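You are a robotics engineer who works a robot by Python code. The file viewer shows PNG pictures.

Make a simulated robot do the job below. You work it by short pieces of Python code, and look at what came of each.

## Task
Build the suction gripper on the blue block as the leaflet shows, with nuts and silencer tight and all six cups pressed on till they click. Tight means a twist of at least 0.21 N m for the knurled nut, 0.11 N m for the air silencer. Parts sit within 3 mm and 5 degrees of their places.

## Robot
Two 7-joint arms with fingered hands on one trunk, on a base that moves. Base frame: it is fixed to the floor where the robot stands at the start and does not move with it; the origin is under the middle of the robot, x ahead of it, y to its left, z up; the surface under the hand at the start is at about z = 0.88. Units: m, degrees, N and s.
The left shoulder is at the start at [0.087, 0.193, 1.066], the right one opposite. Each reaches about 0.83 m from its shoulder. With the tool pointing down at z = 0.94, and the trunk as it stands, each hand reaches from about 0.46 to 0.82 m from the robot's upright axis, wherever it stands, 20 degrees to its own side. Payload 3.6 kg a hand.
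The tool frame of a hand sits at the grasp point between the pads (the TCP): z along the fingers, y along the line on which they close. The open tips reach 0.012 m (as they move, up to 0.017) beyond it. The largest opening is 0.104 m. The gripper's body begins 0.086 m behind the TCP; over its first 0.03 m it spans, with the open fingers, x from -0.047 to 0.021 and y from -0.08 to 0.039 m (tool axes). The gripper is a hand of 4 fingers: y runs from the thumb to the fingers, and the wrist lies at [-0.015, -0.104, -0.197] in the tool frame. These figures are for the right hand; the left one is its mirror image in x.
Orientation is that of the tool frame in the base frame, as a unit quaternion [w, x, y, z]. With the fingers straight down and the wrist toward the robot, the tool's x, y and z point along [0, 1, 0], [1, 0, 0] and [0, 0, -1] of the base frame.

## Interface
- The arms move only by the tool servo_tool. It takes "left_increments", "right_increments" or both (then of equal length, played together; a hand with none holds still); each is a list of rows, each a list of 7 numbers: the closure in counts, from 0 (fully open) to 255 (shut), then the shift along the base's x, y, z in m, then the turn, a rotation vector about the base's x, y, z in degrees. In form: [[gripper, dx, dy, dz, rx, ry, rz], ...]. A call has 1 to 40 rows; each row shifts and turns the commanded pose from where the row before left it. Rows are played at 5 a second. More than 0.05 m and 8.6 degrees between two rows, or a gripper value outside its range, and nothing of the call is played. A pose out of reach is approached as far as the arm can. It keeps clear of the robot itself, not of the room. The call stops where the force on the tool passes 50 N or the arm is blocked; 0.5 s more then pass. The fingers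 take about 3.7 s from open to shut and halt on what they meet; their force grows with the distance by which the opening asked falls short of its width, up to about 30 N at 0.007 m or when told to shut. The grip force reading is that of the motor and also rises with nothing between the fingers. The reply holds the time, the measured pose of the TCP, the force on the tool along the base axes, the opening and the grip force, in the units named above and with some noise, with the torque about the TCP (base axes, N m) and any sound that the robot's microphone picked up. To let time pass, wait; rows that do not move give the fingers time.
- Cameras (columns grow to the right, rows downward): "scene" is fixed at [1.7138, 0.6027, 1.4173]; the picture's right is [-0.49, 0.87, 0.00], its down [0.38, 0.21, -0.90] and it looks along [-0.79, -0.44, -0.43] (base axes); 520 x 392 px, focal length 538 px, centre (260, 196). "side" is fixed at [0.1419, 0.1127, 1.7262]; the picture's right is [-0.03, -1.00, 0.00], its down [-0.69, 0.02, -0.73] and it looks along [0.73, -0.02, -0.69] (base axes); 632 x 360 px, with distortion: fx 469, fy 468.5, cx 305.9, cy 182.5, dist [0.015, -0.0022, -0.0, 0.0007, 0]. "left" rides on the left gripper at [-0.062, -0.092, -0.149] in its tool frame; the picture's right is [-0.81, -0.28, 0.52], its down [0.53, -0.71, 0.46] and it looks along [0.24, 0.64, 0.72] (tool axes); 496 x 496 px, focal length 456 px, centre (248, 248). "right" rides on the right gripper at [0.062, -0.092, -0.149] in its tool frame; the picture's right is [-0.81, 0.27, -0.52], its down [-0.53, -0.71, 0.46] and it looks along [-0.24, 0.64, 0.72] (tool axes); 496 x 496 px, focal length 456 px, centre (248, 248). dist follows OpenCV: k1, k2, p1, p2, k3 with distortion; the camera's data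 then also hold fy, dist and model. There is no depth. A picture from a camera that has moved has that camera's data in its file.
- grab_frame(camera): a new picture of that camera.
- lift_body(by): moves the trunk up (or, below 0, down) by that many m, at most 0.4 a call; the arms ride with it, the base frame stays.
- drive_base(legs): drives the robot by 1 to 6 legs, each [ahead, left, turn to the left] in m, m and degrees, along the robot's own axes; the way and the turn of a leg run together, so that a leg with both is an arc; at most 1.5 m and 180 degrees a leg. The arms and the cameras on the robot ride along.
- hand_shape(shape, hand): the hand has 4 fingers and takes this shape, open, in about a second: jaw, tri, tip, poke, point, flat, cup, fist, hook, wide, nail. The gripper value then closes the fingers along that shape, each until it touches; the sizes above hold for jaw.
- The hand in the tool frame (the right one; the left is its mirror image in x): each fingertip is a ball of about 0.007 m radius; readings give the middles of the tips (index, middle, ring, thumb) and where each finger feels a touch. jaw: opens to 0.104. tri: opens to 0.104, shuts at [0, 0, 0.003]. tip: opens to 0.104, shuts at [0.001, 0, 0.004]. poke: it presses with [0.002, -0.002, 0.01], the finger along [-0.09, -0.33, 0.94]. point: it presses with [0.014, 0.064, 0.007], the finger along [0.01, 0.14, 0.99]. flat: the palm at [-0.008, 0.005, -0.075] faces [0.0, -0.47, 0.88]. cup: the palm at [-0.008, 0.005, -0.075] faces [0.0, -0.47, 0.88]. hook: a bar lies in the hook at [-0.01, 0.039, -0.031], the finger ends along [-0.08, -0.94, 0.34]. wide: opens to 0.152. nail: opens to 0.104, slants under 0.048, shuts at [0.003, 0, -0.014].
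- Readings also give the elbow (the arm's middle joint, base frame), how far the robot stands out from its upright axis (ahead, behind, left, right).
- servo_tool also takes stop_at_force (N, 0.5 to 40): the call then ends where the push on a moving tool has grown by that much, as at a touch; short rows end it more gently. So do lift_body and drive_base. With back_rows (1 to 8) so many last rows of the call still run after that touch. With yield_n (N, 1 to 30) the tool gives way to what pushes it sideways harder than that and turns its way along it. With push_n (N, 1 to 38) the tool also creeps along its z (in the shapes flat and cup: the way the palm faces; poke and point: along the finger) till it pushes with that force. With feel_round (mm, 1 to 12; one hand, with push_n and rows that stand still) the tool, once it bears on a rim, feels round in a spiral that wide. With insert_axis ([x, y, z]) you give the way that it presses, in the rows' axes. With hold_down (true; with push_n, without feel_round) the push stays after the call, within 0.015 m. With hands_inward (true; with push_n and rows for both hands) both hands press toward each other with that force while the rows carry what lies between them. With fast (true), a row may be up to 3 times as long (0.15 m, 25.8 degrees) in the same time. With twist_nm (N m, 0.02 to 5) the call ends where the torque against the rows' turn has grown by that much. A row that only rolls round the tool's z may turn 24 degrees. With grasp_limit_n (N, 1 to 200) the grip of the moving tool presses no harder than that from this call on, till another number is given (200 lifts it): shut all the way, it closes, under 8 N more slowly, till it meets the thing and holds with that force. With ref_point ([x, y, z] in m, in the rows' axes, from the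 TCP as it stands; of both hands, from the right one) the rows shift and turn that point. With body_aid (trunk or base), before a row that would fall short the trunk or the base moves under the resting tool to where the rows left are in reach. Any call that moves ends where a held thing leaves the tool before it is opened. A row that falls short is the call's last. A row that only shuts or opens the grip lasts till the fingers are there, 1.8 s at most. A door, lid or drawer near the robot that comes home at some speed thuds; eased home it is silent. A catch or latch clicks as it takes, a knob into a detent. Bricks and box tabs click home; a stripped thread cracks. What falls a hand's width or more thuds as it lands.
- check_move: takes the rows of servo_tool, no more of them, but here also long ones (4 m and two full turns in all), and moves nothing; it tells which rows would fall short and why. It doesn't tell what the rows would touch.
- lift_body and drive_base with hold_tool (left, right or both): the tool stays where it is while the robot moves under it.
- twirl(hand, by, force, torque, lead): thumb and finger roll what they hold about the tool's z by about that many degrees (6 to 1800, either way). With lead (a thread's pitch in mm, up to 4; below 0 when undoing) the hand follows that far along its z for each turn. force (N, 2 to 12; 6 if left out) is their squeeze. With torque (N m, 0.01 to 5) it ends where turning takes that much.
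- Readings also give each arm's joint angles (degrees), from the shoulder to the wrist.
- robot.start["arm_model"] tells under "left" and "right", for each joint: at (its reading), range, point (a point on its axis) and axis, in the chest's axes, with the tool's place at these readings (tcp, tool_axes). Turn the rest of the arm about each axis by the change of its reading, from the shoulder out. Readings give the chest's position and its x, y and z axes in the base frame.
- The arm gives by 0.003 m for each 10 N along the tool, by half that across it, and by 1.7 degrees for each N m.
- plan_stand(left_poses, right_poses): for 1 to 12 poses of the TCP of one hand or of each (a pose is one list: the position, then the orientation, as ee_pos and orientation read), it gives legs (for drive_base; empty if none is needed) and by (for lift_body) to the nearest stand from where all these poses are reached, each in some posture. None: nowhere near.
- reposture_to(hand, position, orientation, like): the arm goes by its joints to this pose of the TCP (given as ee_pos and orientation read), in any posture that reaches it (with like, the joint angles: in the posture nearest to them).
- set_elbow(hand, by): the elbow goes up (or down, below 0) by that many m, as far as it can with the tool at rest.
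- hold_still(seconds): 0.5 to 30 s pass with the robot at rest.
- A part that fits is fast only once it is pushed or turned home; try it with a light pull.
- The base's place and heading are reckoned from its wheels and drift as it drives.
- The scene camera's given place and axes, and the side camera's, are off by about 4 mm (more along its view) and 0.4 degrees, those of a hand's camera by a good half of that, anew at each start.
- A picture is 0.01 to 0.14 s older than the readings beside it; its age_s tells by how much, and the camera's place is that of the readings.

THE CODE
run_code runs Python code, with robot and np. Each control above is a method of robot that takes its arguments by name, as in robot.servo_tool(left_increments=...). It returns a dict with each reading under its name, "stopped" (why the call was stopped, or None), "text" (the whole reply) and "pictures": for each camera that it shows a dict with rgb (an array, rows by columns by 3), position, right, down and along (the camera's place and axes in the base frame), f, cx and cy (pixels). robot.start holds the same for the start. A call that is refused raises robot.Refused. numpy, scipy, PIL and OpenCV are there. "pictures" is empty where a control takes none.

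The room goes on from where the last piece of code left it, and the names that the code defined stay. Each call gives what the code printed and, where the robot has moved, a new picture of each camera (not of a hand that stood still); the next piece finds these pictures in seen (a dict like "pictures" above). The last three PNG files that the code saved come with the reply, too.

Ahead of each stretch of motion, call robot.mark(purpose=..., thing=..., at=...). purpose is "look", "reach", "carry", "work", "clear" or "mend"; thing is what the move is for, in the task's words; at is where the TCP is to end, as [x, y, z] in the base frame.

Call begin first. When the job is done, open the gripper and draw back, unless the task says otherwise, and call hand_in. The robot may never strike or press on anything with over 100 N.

Request:
begin()

```text
The code runs in /workdir/runs/start0.
t: 0.0
left_ee_pos: [0.524, 0.2546, 1.1364]
left_orientation: [0.0, 0.707, 0.707, 0.0]
left_force: [-0.3, -0.1, -0.5]
left_wrist_torque: [-0.02, -0.01, -0.01]
left_width: 0.1039
left_grasp_force: 0.1
left_shape: jaw
left_fingertips: [[-0.007, 0.058, 0.0024], [0.0112, 0.059, 0.0046], [0.028, 0.0598, 0.0], [0.0, -0.0596, 0.002]]
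left_joint angles: [129.6, 48.1, -41.7, 99.4, 71.5, -115.2, 38.2]
left_elbow: [0.3066, 0.4146, 1.1069]
right_ee_pos: [0.5094, -0.213, 1.0852]
right_orientation: [0.0, 0.707, 0.707, 0.0]
right_force: [-0.3, -0.9, 0.0]
right_wrist_torque: [-0.02, -0.02, 0.01]
right_width: 0.1036
right_grasp_force: 0.0
right_shape: jaw
right_fingertips: [[0.0048, 0.058, 0.0027], [-0.011, 0.059, 0.0037], [-0.0275, 0.0587, 0.0002], [0.0002, -0.0584, 0.0015]]
right_joint angles: [121.6, 47.2, -40.9, 111.4, -109.6, 114.3, -131.6]
right_elbow: [0.3146, -0.4069, 1.0742]
trunk travel left (down, up): [-0.295, 0.241]
robot x, y, heading: [0.0019, -0.0012, 0.4]
stands out: [0.599, 0.285, 0.49, 0.487]
chest position: [0.0709, -0.0008, 1.0772]
chest axes: [[0.8241, 0.0, -0.5665], [0.0, 1.0, 0.0], [0.5665, 0.0, 0.8241]]
at 0 s; pictures: scene, right, left, side
```

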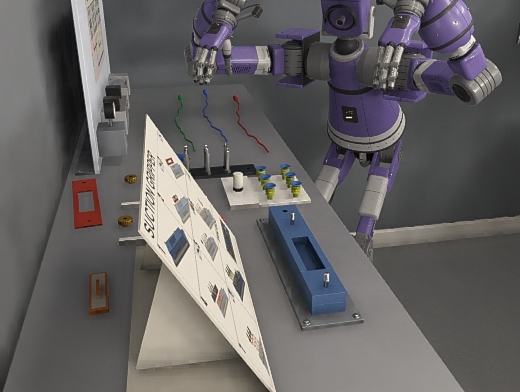

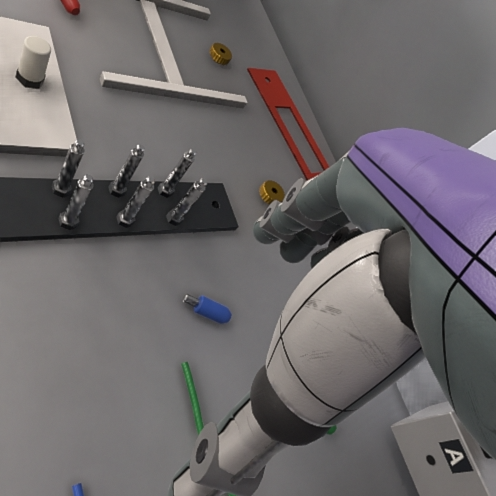

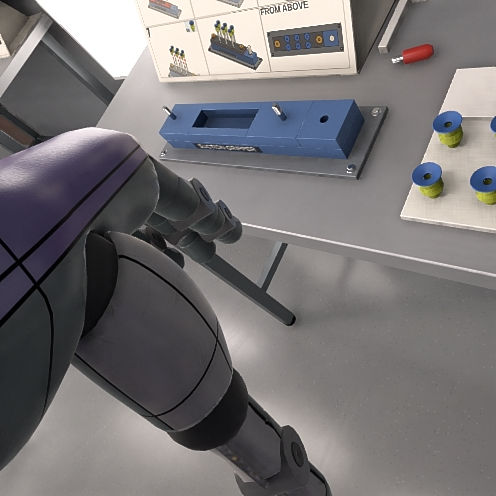

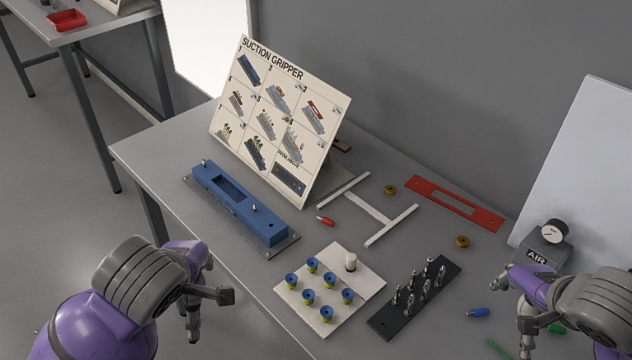

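```python
from PIL import Image
import cv2, os, json
P=robot.start['pictures']
for k,v in P.items():
    print(k,{a:(b if a!='rgb' else b.shape) for a,b in v.items()})
print(robot.start.keys())
print(robot.start['arm_model'])
def crop(p,x0,y0,x1,y1,s,name,ip=Image.LANCZOS):
    a=p['rgb'] if isinstance(p,dict) else p
    im=Image.fromarray(np.clip(a,0,255).astype(np.uint8)).crop((x0,y0,x1,y1)).resize((int((x1-x0)*s),int((y1-y0)*s)),ip); im.save(name)
crop(P['side'],200,25,360,215,6,'a.png')
crop(P['scene'],60,100,380,392,3.5,'b.png')
crop(P['left'],130,0,400,190,4,'c.png')
```

```text
scene {'position': array([1.7138, 0.6027, 1.4173]), 'right': array([-0.4879,  0.8729,  0.    ]), 'down': array([ 0.3757,  0.21  , -0.9026]), 'along': array([-0.7879, -0.4404, -0.4304]), 'f': 538.5, 'cx': 260.0, 'cy': 196.0, 'age_s': 0.095, 'rgb': (392, 520, 3)}
right {'position': array([ 0.4181, -0.1515,  1.2327]), 'right': array([ 0.276 , -0.8103,  0.5171]), 'down': array([-0.7122, -0.5336, -0.4561]), 'along': array([ 0.6455, -0.2424, -0.7243]), 'f': 455.9, 'cx': 248.0, 'cy': 248.0, 'age_s': 0.089, 'rgb': (496, 496, 3)}
left {'position': array([0.4303, 0.1934, 1.2861]), 'right': array([-0.2739, -0.8107, -0.5173]), 'down': array([-0.7128,  0.5322, -0.4568]), 'along': array([ 0.6456,  0.2437, -0.7237]), 'f': 455.9, 'cx': 248.0, 'cy': 248.0, 'age_s': 0.088, 'rgb': (496, 496, 3)}
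side {'position': array([0.1419, 0.1127, 1.7262]), 'right': array([-0.0276, -0.9996,  0.    ]), 'down': array([-0.6871,  0.0189, -0.7263]), 'along': array([ 0.726 , -0.02  , -0.6874]), 'f': 469.0, 'cx': 305.9, 'cy': 182.5, 'fy': 468.5, 'dist': array([ 0.015 , -0.0022, -0.    ,  0.0007,  0.    ]), 'model': 'radial', 'age_s': 0.12, 'rgb': (360, 632, 3)}
dict_keys(['stopped', 'text', 't', 'left_ee_pos', 'left_orientation', 'left_force', 'left_wrist_torque', 'left_width', 'left_grasp_force', 'left_shape', 'left_fingertips', 'left_joint angles', 'left_elbow', 'right_ee_pos', 'right_orientation', 'right_force', 'right_wrist_torque', 'right_width', 'right_grasp_force', 'right_shape', 'right_fingertips', 'right_joint angles', 'right_elbow', 'trunk travel left (down, up)', 'robot x, y, heading', 'stands out', 'chest position', 'chest axes', 'pictures', 'arm_model'])
{'left': {'at': [129.61, 48.05, -41.69, 99.4, 71.48, -115.17, 38.24], 'range': [[-66.0, 170.0], [-23.0, 147.0], [-147.0, 147.0], [2.0, 144.0], [-164.0, 164.0], [-115.0, 115.0], [-172.0, 172.0]], 'point': [[0.02, 0.1246, 0.0], [0.02, 0.1926, 0.0], [0.0682, 0.2622, 0.0399], [0.1779, 0.4117, 0.1589], [0.1759, 0.3793, 0.25], [0.1411, 0.2697, 0.4085], [0.1932, 0.2697, 0.391]], 'axis': [[0.0, -1.0, 0.0], [-0.6376, 0.0, 0.7704], [-0.515, -0.7437, -0.4262], [0.8519, -0.4992, -0.1583], [0.1778, 0.5601, -0.8091], [-0.1964, -0.7855, -0.5869], [-0.9483, 0.0001, 0.3173]], 'slides': [False, False, False, False, False, False, False], 'tcp': [0.3389, 0.2546, 0.3051], 'tool_axes': [[0.0, 1.0, -0.0001], [0.8241, 0.0, 0.5664], [0.5664, -0.0001, -0.8241]]}, 'right': {'at': [121.64, 47.24, -40.94, 111.41, -109.64, 114.3, -131.55], 'range': [[-66.0, 170.0], [-23.0, 147.0], [-147.0, 147.0], [2.0, 144.0], [-164.0, 164.0], [-115.0, 115.0], [-172.0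, 172.0]], 'point': [[0.02, -0.1246, 0.0], [0.02, -0.1926, 0.0], [0.0741, -0.2613, 0.0333], [0.2007, -0.4087, 0.1372], [0.1982, -0.361, 0.2213], [0.1593, -0.2274, 0.3591], [0.2115, -0.2274, 0.3417]], 'axis': [[0.0, -1.0, 0.0], [0.5246, 0.0, -0.8513], [0.578, -0.7342, 0.3562], [-0.8159, -0.5129, 0.2669], [-0.1986, 0.6822, 0.7037], [-0.2371, 0.6632, -0.7099], [0.9485, -0.0001, -0.3169]], 'slides': [False, False, False, False, False, False, False], 'tcp': [0.3572, -0.2125, 0.2558], 'tool_axes': [[0.0001, 1.0, -0.0001], [0.8239, 0.0, 0.5668], [0.5668, -0.0002, -0.8239]]}}
at 0 s; pictures: a.png, b.png, c.png
```

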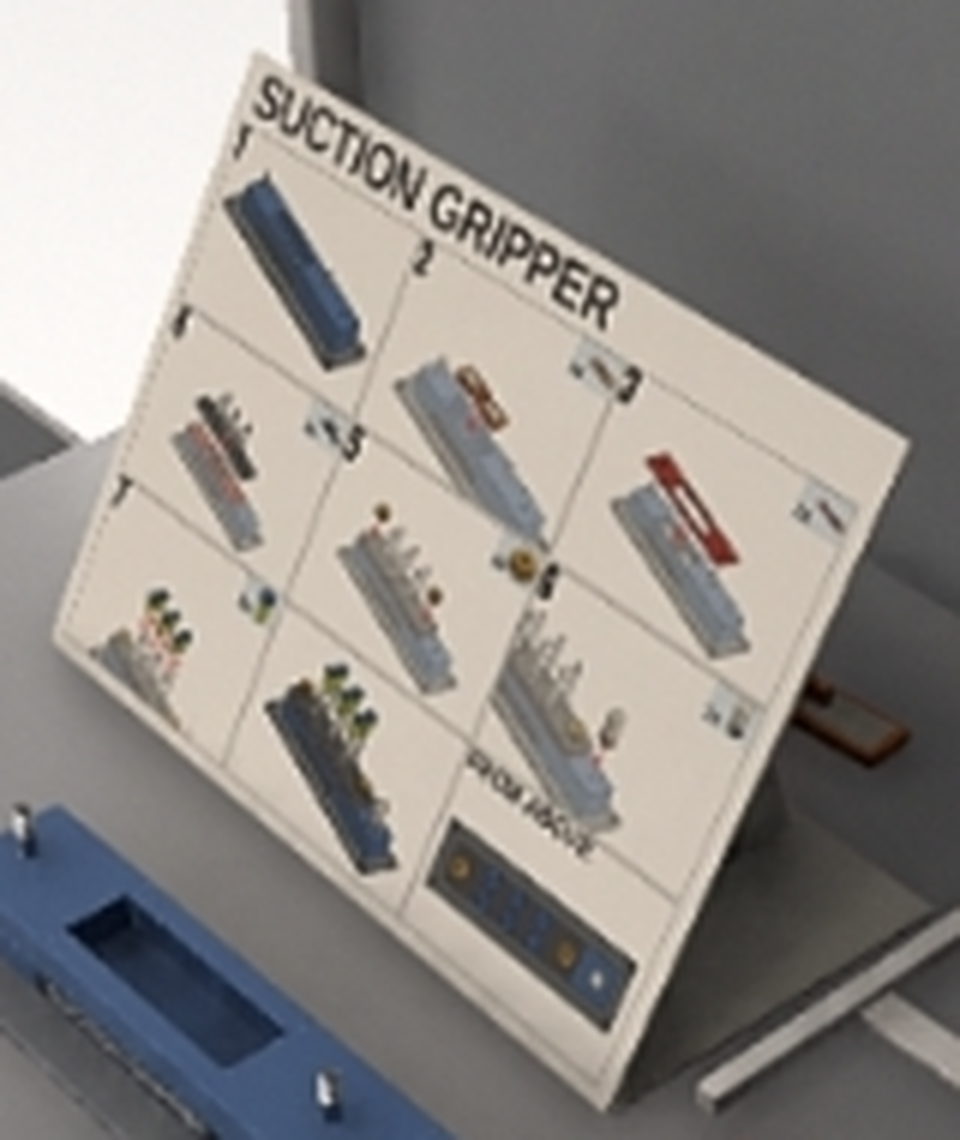

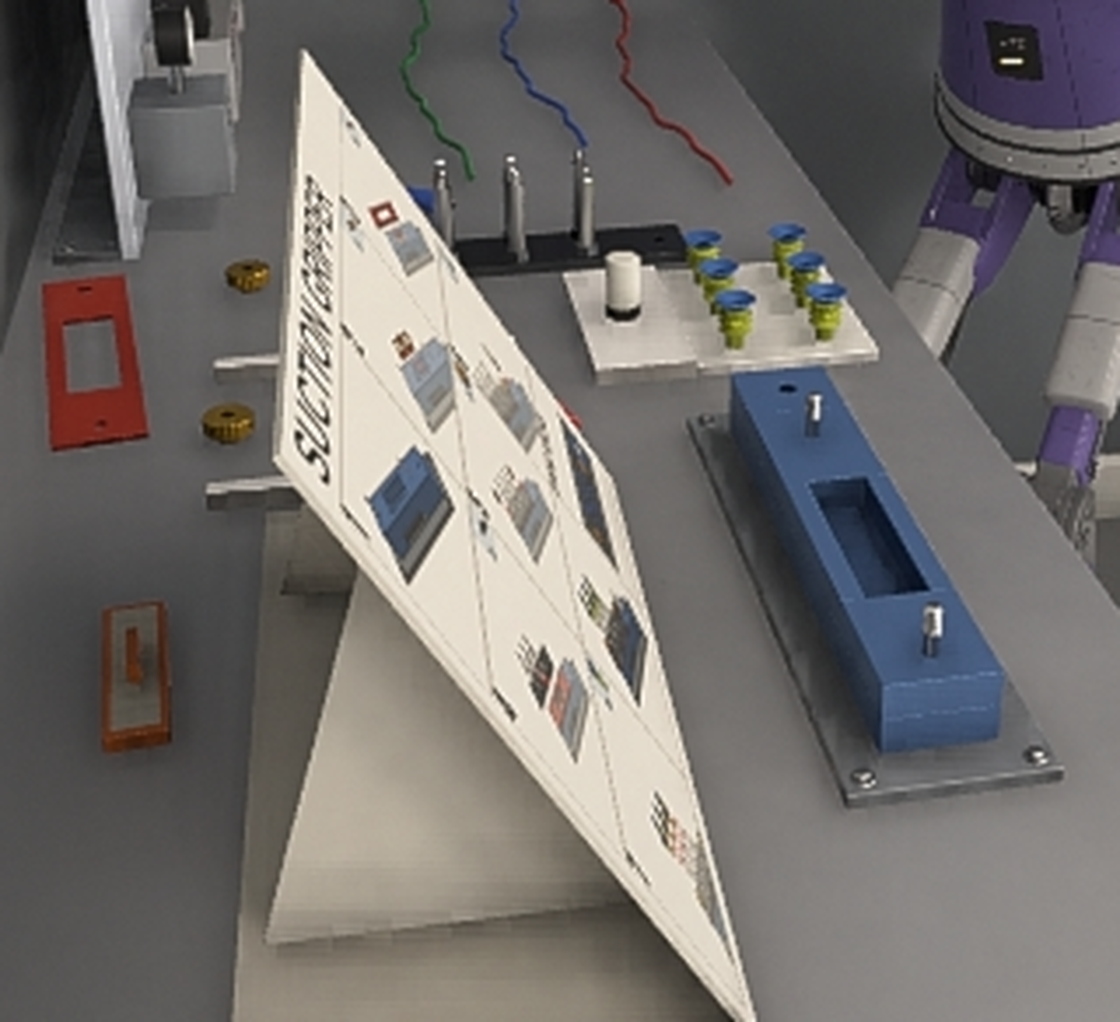

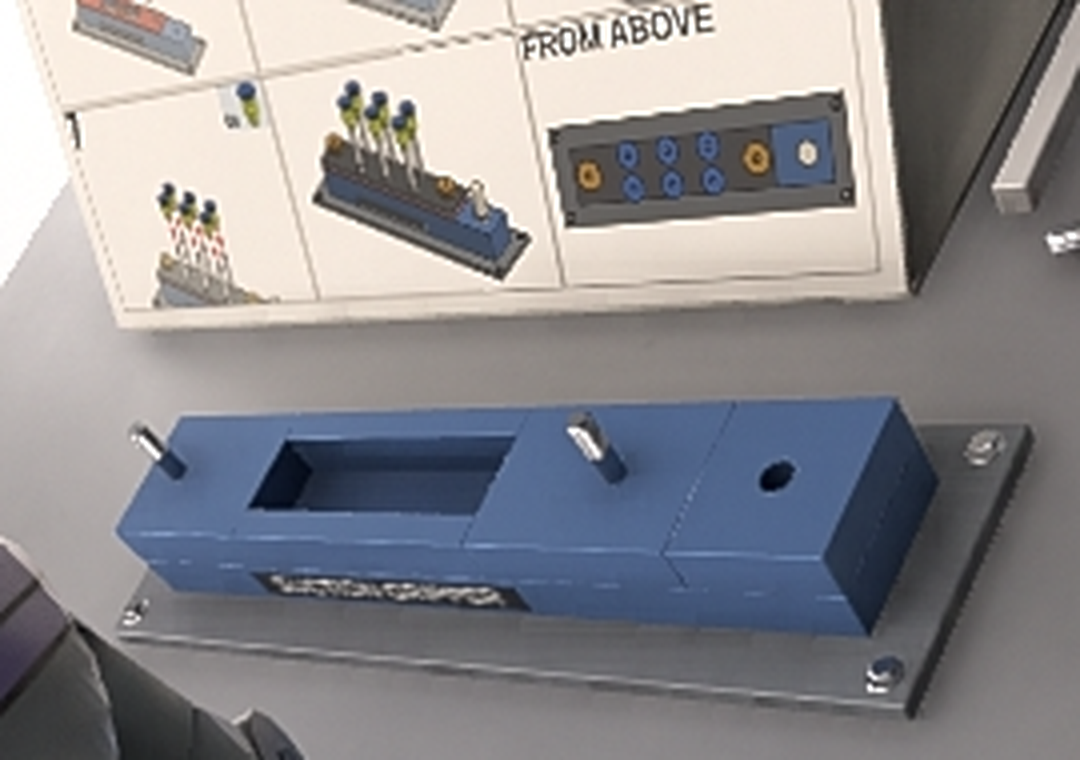

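```python
from scipy.spatial.transform import Rotation as Rot
import time
def grab(cam,n=1):
    acc=None
    for i in range(n):
        r=robot.grab_frame(camera=cam); p=r['pictures'][cam]
        acc=p['rgb'].astype(float) if acc is None else acc+p['rgb']
    p=dict(p); p['rgb']=acc/n; p['cam']=cam
    global LAST; LAST=r
    return p
t0=time.time()
S0={c:grab(c,6) for c in ['scene','side','left','right']}
print(time.time()-t0); print(LAST['text'])
crop(S0['side'],170,130,530,360,4,'a.png')
crop(S0['right'],0,0,340,340,4,'b.png')
crop(S0['scene'],60,130,330,330,5,'c.png')
```

```text
21.33455753326416
taken
at 0 s; pictures: a.png, b.png, c.png
```

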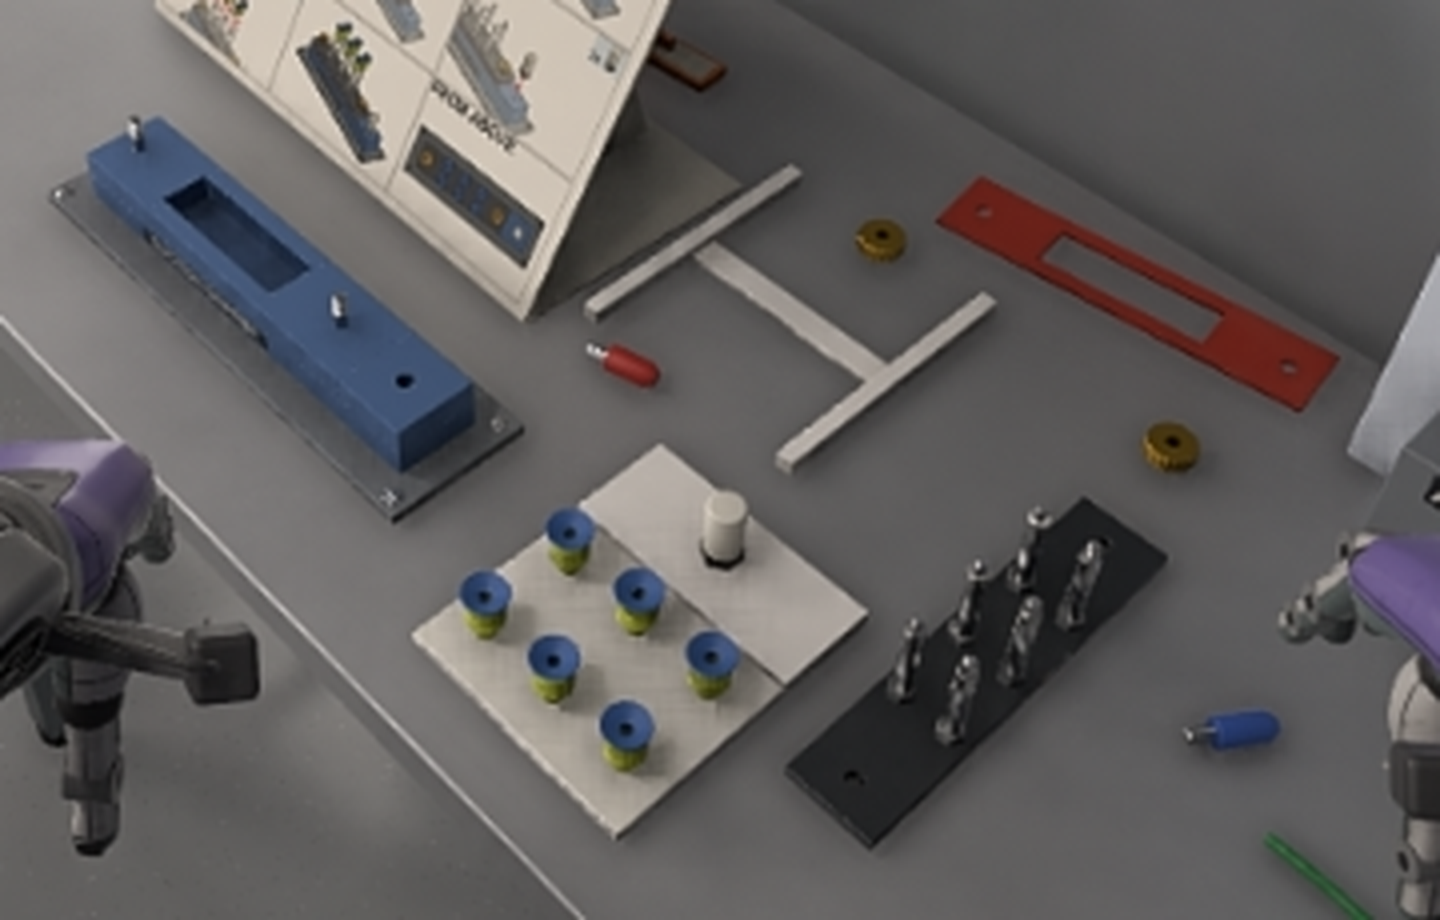

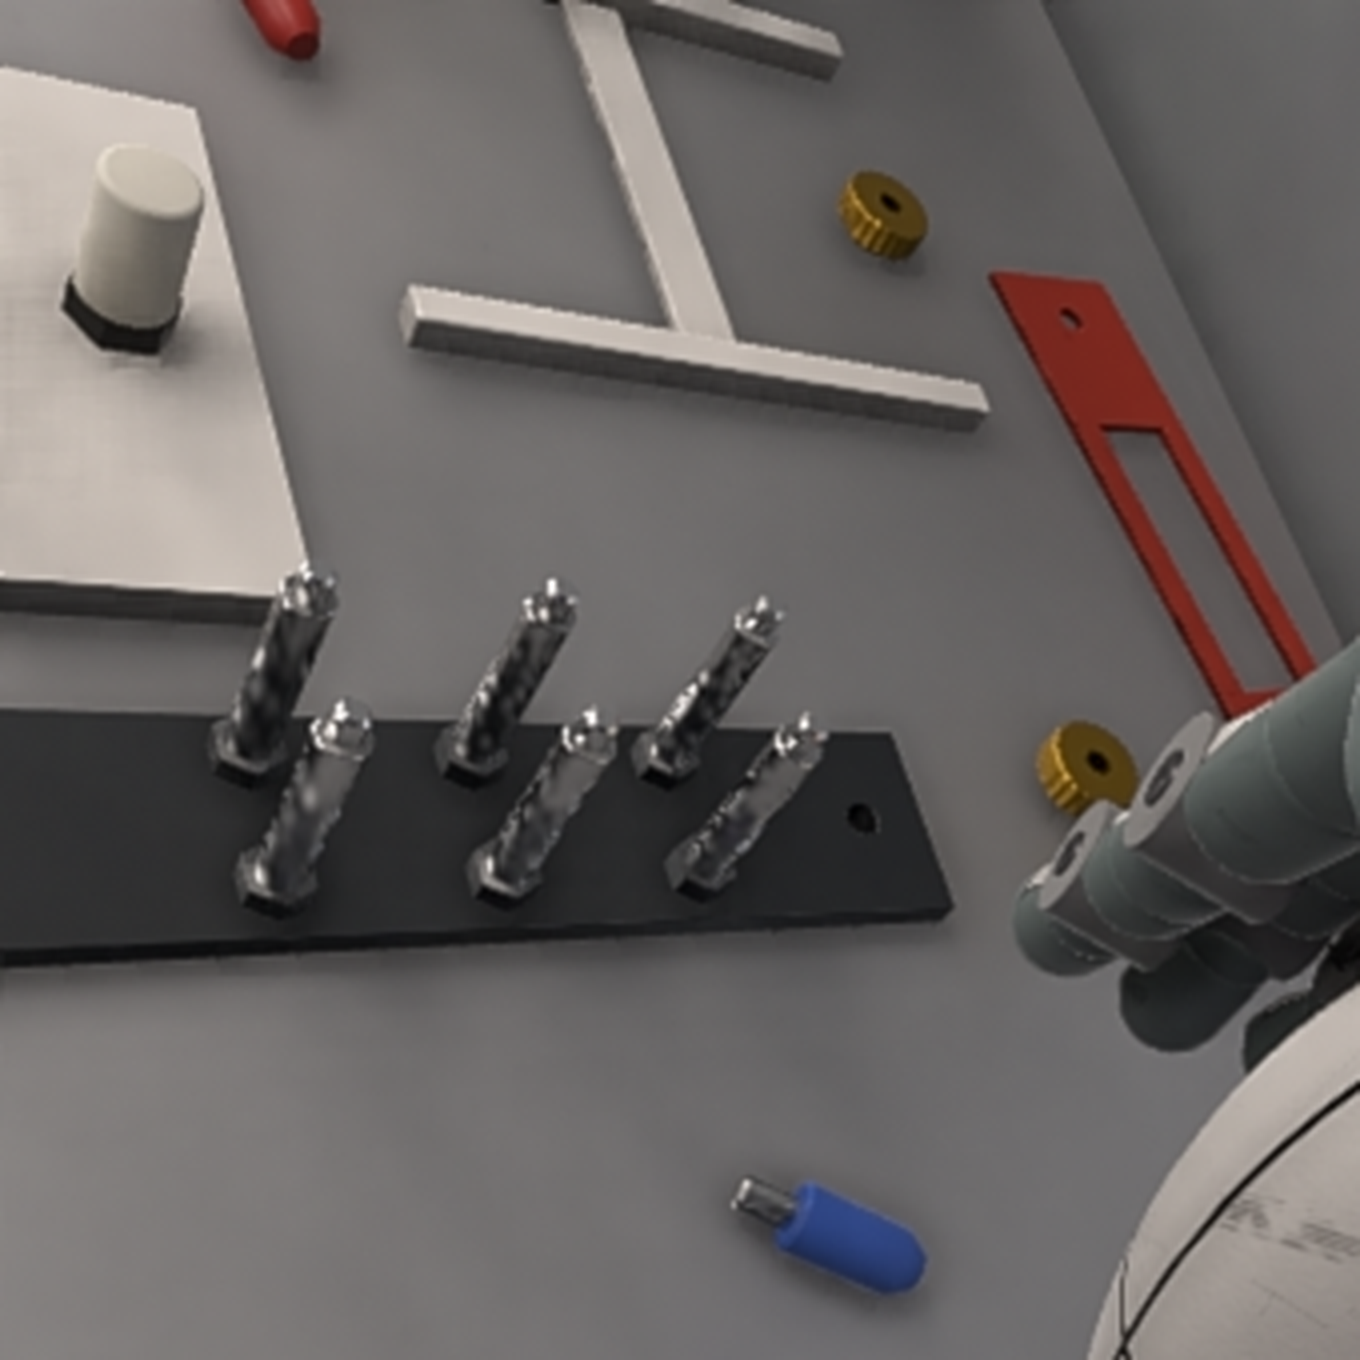

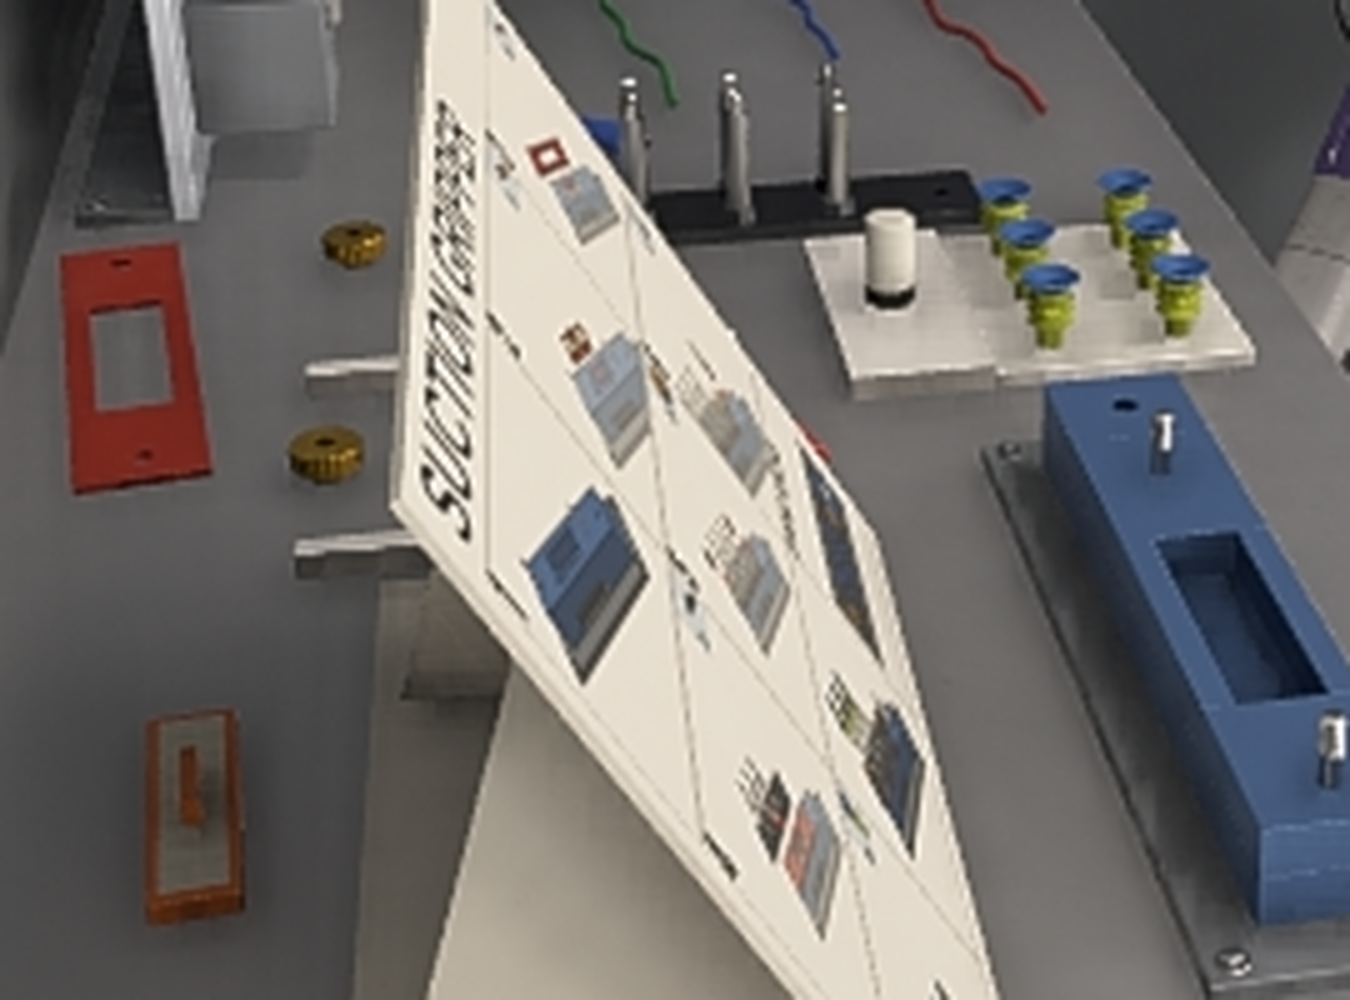

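```python
np.set_printoptions(precision=4,suppress=True,linewidth=160)
def Rcam(p):
    R=np.stack([p['right'],p['down'],p['along']],1); u,s,vt=np.linalg.svd(R); return u@vt
def proj(p,X):
    X=np.atleast_2d(X); c=(X-p['position'])@Rcam(p)
    x=c[:,0]/c[:,2]; y=c[:,1]/c[:,2]
    if 'dist' in p:
        k1,k2,p1,p2,k3=p['dist']; r2=x*x+y*y; f=1+k1*r2+k2*r2*r2+k3*r2**3
        x,y=x*f+2*p1*x*y+p2*(r2+2*x*x), y*f+p1*(r2+2*y*y)+2*p2*x*y
    return np.stack([p['cx']+p['f']*x,p['cy']+p.get('fy',p['f'])*y],1)
def ray(p,uv):
    x=(uv[0]-p['cx'])/p['f']; y=(uv[1]-p['cy'])/p.get('fy',p['f'])
    if 'dist' in p:
        k1,k2,p1,p2,k3=p['dist']; x0,y0=x,y
        for i in range(8):
            r2=x*x+y*y; f=1+k1*r2+k2*r2*r2+k3*r2**3
            x,y=(x0-2*p1*x*y-p2*(r2+2*x*x))/f,(y0-p1*(r2+2*y*y)-2*p2*x*y)/f
    d=Rcam(p)@np.array([x,y,1.]); return d/np.linalg.norm(d)
def onz(p,uv,z):
    d=ray(p,uv); return p['position']+d*(z-p['position'][2])/d[2]
def tri(obs):
    A=np.zeros((3,3)); b=np.zeros(3)
    for p,uv in obs:
        d=ray(p,uv); M=np.eye(3)-np.outer(d,d); A+=M; b+=M@p['position']
    X=np.linalg.solve(A,b)
    return X,[np.round(proj(p,X)[0]-uv,1) for p,uv in obs]
def ortho(p,c,ang,w,h,z,res,name=None,grid=None):
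    # top-down, image right = direction ang (deg), image up = ang+90
    a=np.radians(ang); ex=np.array([np.cos(a),np.sin(a),0]); ey=np.array([-np.sin(a),np.cos(a),0])
    W,H=int(w/res),int(h/res)
    U,V=np.meshgrid((np.arange(W)+.5-W/2)*res,-(np.arange(H)+.5-H/2)*res)
    X=np.array([c[0],c[1],z])+U.reshape(-1,1)*ex+V.reshape(-1,1)*ey
    uv=proj(p,X).astype(np.float32)-0.5
    im=cv2.remap(np.clip(p['rgb'],0,255).astype(np.uint8),uv[:,0].reshape(H,W),uv[:,1].reshape(H,W),cv2.INTER_CUBIC)
    if grid:
        ov=im.copy()
        for i in range(-60,61):
            u=int(W/2+i*grid/res); v=int(H/2-i*grid/res); col=(255,255,0) if i==0 else (0,255,255)
            cv2.line(ov,(u,0),(u,H),col,1); cv2.line(ov,(0,v),(W,v),col,1)
        im=cv2.addWeighted(im,.7,ov,.3,0)
    if name: Image.fromarray(im).save(name)
    return im
sd=lambda u,v:(S0['side'],np.array([170+u/4,130+v/4]))
rt=lambda u,v:(S0['right'],np.array([u/4,v/4]))
sc=lambda u,v:(S0['scene'],np.array([60+u/5,130+v/5]))
lf=lambda u,v:(S0['left'],np.array([130+u/4,v/4]))
F={'nutA':[sd(882,234),rt(890,202),sc(326,442)],
'nutB':[sd(1173,441),rt(1098,762),sc(354,233)],
'gh1':[sd(985,210),rt(1071,319),sc(144,455)],
'gh2':[sd(1290,366),sc(122,263)],
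'gc1':[sd(936,219),rt(990,273),sc(213,472)],
'gc2':[sd(982,176),rt(1103,283),sc(73,490)],
'silhole':[sd(404,380),lf(777,476),sc(1126,405)],
'stud2top':[sd(337,298),lf(579,420),sc(1164,415)],
'stud1top':[sd(134,120),lf(138,430),sc(1333,716)],
'sil':[sd(726,503),rt(150,180),sc(891,217)],
'ph1':[sd(853,777),sc(941,192)],
'ph2':[sd(1103,541),rt(863,818)],
'blkc1':[sd(399,433),lf(824,556),sc(1178,374)],
'blkc2':[sd(475,385),lf(895,398),sc(1045,382)],
'fil1':[sd(702,82),sc(236,709)],
'fil2':[sd(727,65),sc(147,715)],
}
for k,o in F.items(): print(k,*tri(o))
ortho(S0['side'],[0.8,0.05],-90,1.1,0.9,0.88,0.0009,'a.png',0.1)
src=np.float32([[200+255/6,25+50/6],[200+910/6,25+440/6],[200+608/6,25+1110/6],[200+50/6,25+635/6]])-0.5
M=cv2.getPerspectiveTransform(src,np.float32([[0,0],[1300,0],[1300,1100],[0,1100]]))
Image.fromarray(cv2.warpPerspective(S0['side']['rgb'].astype(np.uint8),M,(1300,1100),flags=cv2.INTER_LANCZOS4)).save('b.png')
s6=lambda u,v:(S0['side'],np.array([200+u/6,25+v/6])); s35=lambda u,v:(S0['scene'],np.array([60+u/3.5,100+v/3.5]))
print('leaf TL',tri([s6(255,50),s35(277,460)])); print('leaf TR',tri([s6(910,440),s35(303,48)])); print('BR',tri([s6(608,1110),s35(610,475),lf(910,295)])); print('BL',tri([s6(50,635),lf(122,328)]))
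```

```text
nutA [ 0.9885 -0.1268  0.8952] [array([0.6, 0.8]), array([-2.4, -2. ]), array([-1.5, -0.4])]
nutB [ 0.8151 -0.2647  0.8958] [array([0.7, 1. ]), array([-3.1, -1.8]), array([-1.4, -0.7])]
gh1 [ 1.0194 -0.2004  0.8845] [array([0.6, 0.9]), array([-1.9, -1.9]), array([-1.4, -0.5])]
gh2 [ 0.8806 -0.3523  0.8853] [array([-0.5,  0.4]), array([-0.5, -0.4])]
gc1 [ 1.0139 -0.1676  0.8824] [array([0.6, 1. ]), array([-2.1, -2. ]), array([-1.6, -0.5])]
gc2 [ 1.0542 -0.2052  0.8834] [array([0.5, 0.7]), array([-1.9, -1.3]), array([-1.4, -0.6])]
silhole [0.8499 0.1735 0.9263] [array([-0.5, -0.3]), array([-0.6,  3.1]), array([-1.8, -0.8])]
stud2top [0.8931 0.2115 0.9508] [array([-0.4, -0.7]), array([-0. ,  3.4]), array([-1.7, -0.8])]
stud1top [1.0525 0.349  0.9516] [array([-0.7, -0.6]), array([0.9, 1.4]), array([-1.2, -0.5])]
sil [ 0.7488 -0.0002  0.9328] [array([0.1, 1.3]), array([-5.2, -4.6]), array([-2.4, -0. ])]
ph1 [ 0.6152 -0.0495  0.8881] [array([-1.4,  0.9]), array([-1.2, -0.5])]
ph2 [ 0.773  -0.2197  0.8649] [array([ 0.2, -0.3]), array([-0.7,  0.2])]
blkc1 [0.8119 0.1764 0.925 ] [array([-1. , -0.2]), array([-1. ,  3.9]), array([-2.7, -1. ])]
blkc2 [0.8464 0.1345 0.9261] [array([-1. , -0.7]), array([0.6, 3.7]), array([-1.9, -1. ])]
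fil1 [ 1.1492 -0.0235  0.8903] [array([-0.7,  0.6]), array([-1.3, -0.7])]
fil2 [ 1.1685 -0.0444  0.8911] [array([-0.2,  0.2]), array([-0.3, -0.2])]
leaf TL (array([1.3485, 0.2528, 1.144 ]), [array([-0.5,  0.4]), array([-1.5, -0.9])])
leaf TR (array([ 1.0214, -0.0115,  1.1457]), [array([-0.7,  0.7]), array([-1. , -0.8])])
BR (array([0.9295, 0.1035, 0.8891]), [array([-0.6, -0.3]), array([-1.1, -0.6]), array([0.3, 1.8])])
BL (array([1.245 , 0.3673, 0.8964]), [array([-0.3,  0. ]), array([ 0.3, -0.3])])
at 0 s; pictures: a.png, b.png
```

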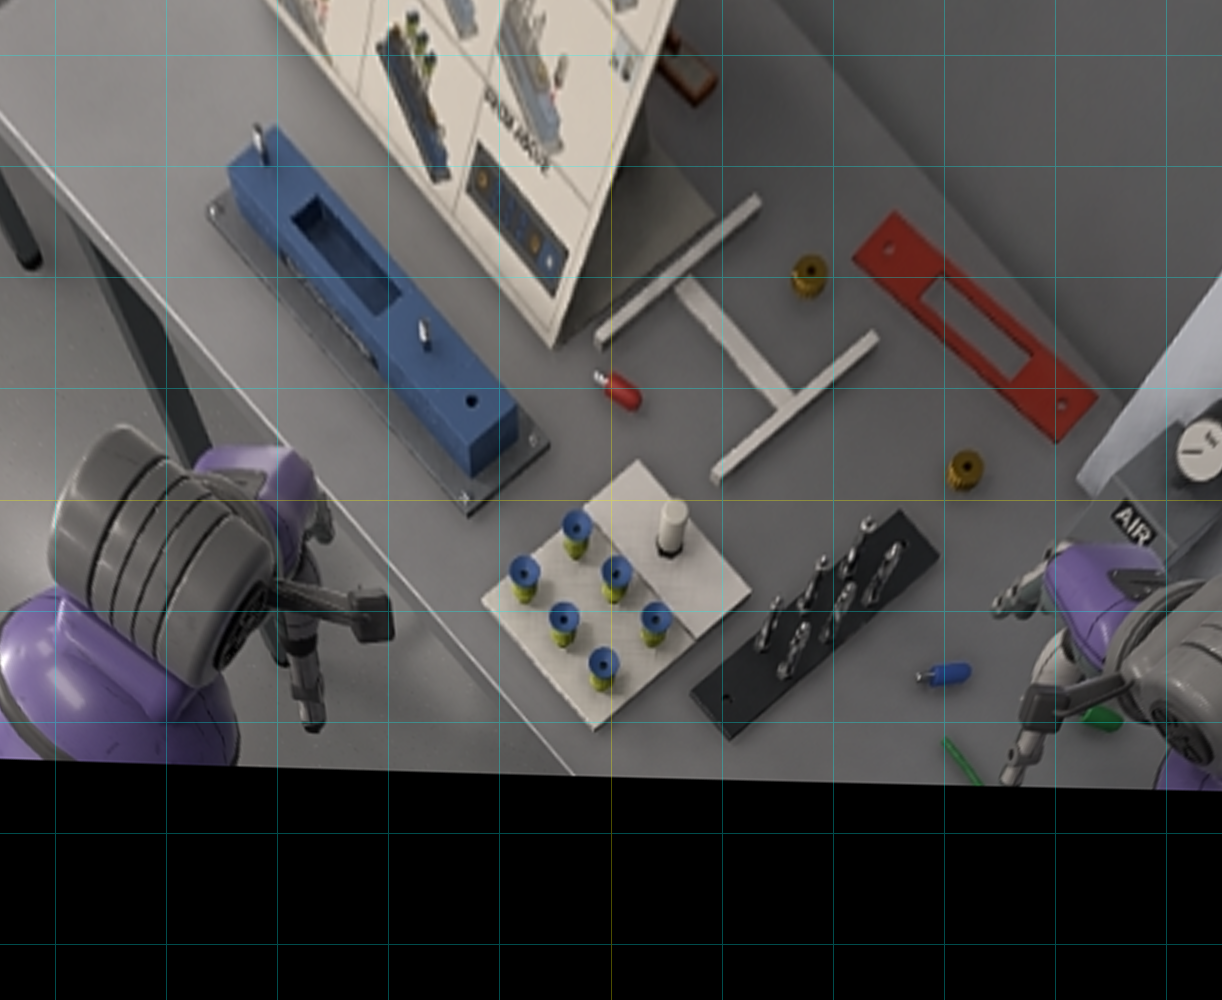

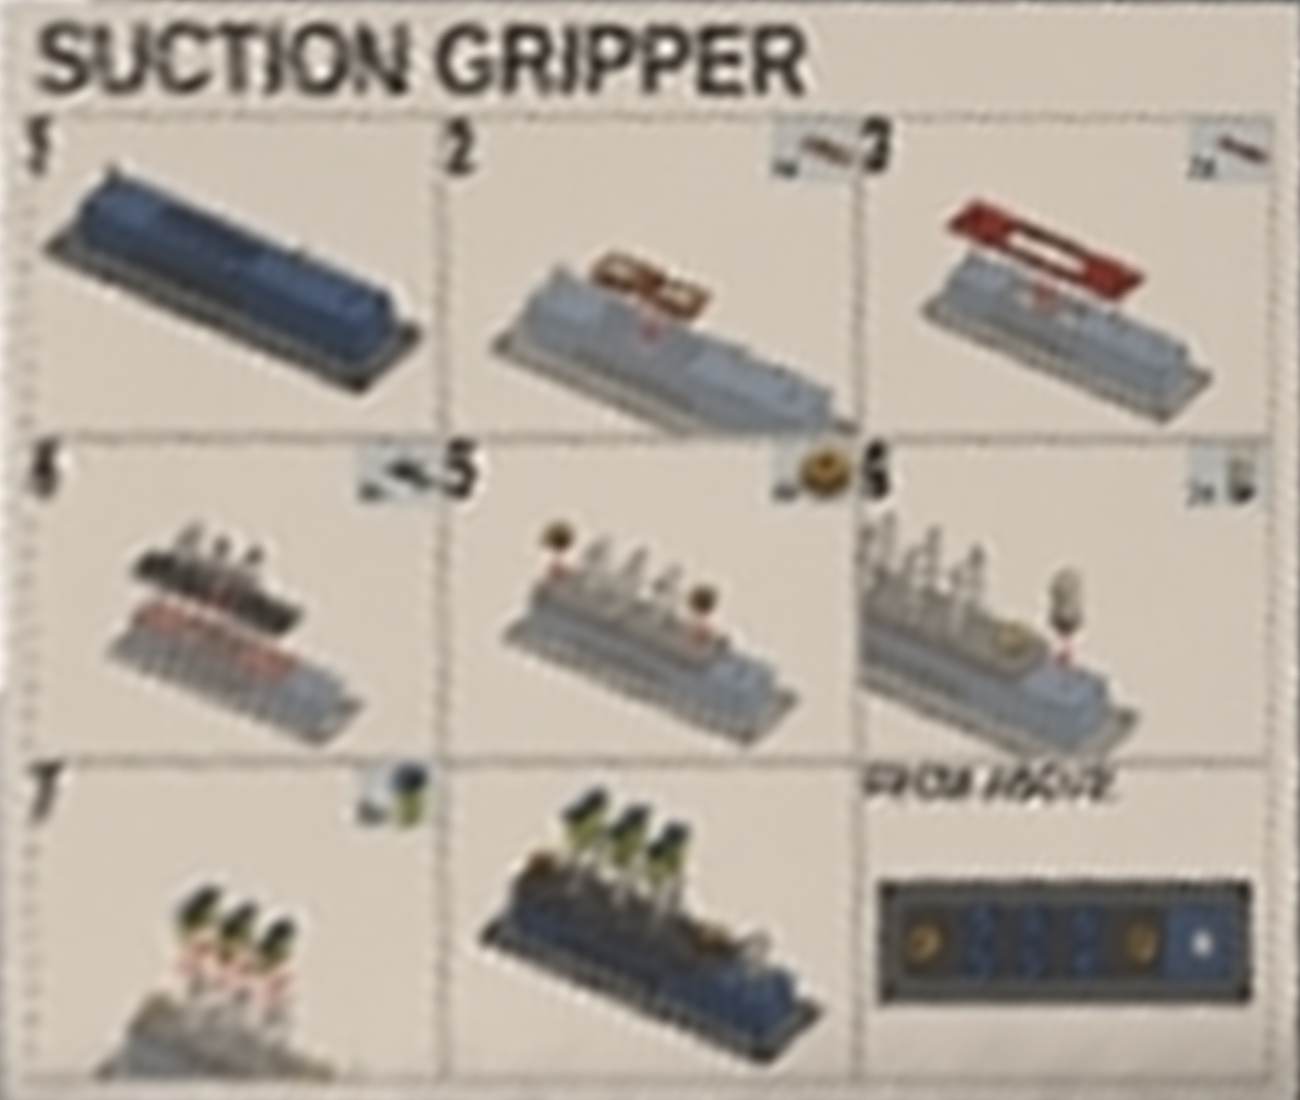

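```python
crop(S0['scene'],0,0,520,392,2.6,'a.png')
crop(S0['scene'],70,255,130,330,14,'b.png')
crop(S0['side'],0,0,632,360,2.3,'c.png')
r=robot.plan_stand(right_poses=[[1.19,0.0,0.9,0,0.707,0.707,0]]); print(r)
r=robot.check_move(right_increments=[[0,0.2,0,-0.15,0,0,0]]); print(r)
r=robot.check_move(right_increments=[[0,0.6,0,-0.15,0,0,0]]); print(r)
```

```text
{'stopped': None, 'text': 'legs: [[0.525, 0.225, 0.0]]\nby: 0.0', 'legs': [[0.525, 0.225, 0.0]], 'by': 0.0, 'pictures': {}}
{'stopped': None, 'text': 'every row is in reach\nright fingertips at the last pose, as now bent (base frame): [[0.768, -0.206, 0.933], [0.769, -0.223, 0.932], [0.769, -0.24, 0.936], [0.651, -0.212, 0.934]]', 'every row is in reach': '', 'right fingertips at the last pose, as now bent (base frame)': [[0.768, -0.206, 0.933], [0.769, -0.223, 0.932], [0.769, -0.24, 0.936], [0.651, -0.212, 0.934]], 'pictures': {}}
{'stopped': None, 'text': 'right hand would fall short: row 1 (row 1: joint 7 at its end (1 is at the shoulder); short by 0.346 m and 0.0 degrees; no clear posture reaches the last pose from here; it does with the base 0.45 m ahead and 0.0 to the left; with body_aid the robot looks for a place from which the rows are in reach)\nright fingertips at the last pose, as now bent (base frame): [[1.168, -0.206, 0.933], [1.169, -0.223, 0.932], [1.169, -0.24, 0.936], [1.051, -0.212, 0.934]]', 'right hand would fall short': 'row 1 (row 1: joint 7 at its end (1 is at the shoulder); short by 0.346 m and 0.0 degrees; no clear posture reaches the last pose from here; it does with the base 0.45 m ahead and 0.0 to the left; with body_aid the robot looks for a place from which the rows are in reach)', 'right fingertips at the last pose, as now bent (base frame)': [[1.168, -0.206, 0.933], [1.169, -0.223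, 0.932], [1.169, -0.24, 0.936], [1.051, -0.212, 0.934]], 'pictures': {}}
at 0 s; pictures: scene, side, a.png, b.png, c.png
```

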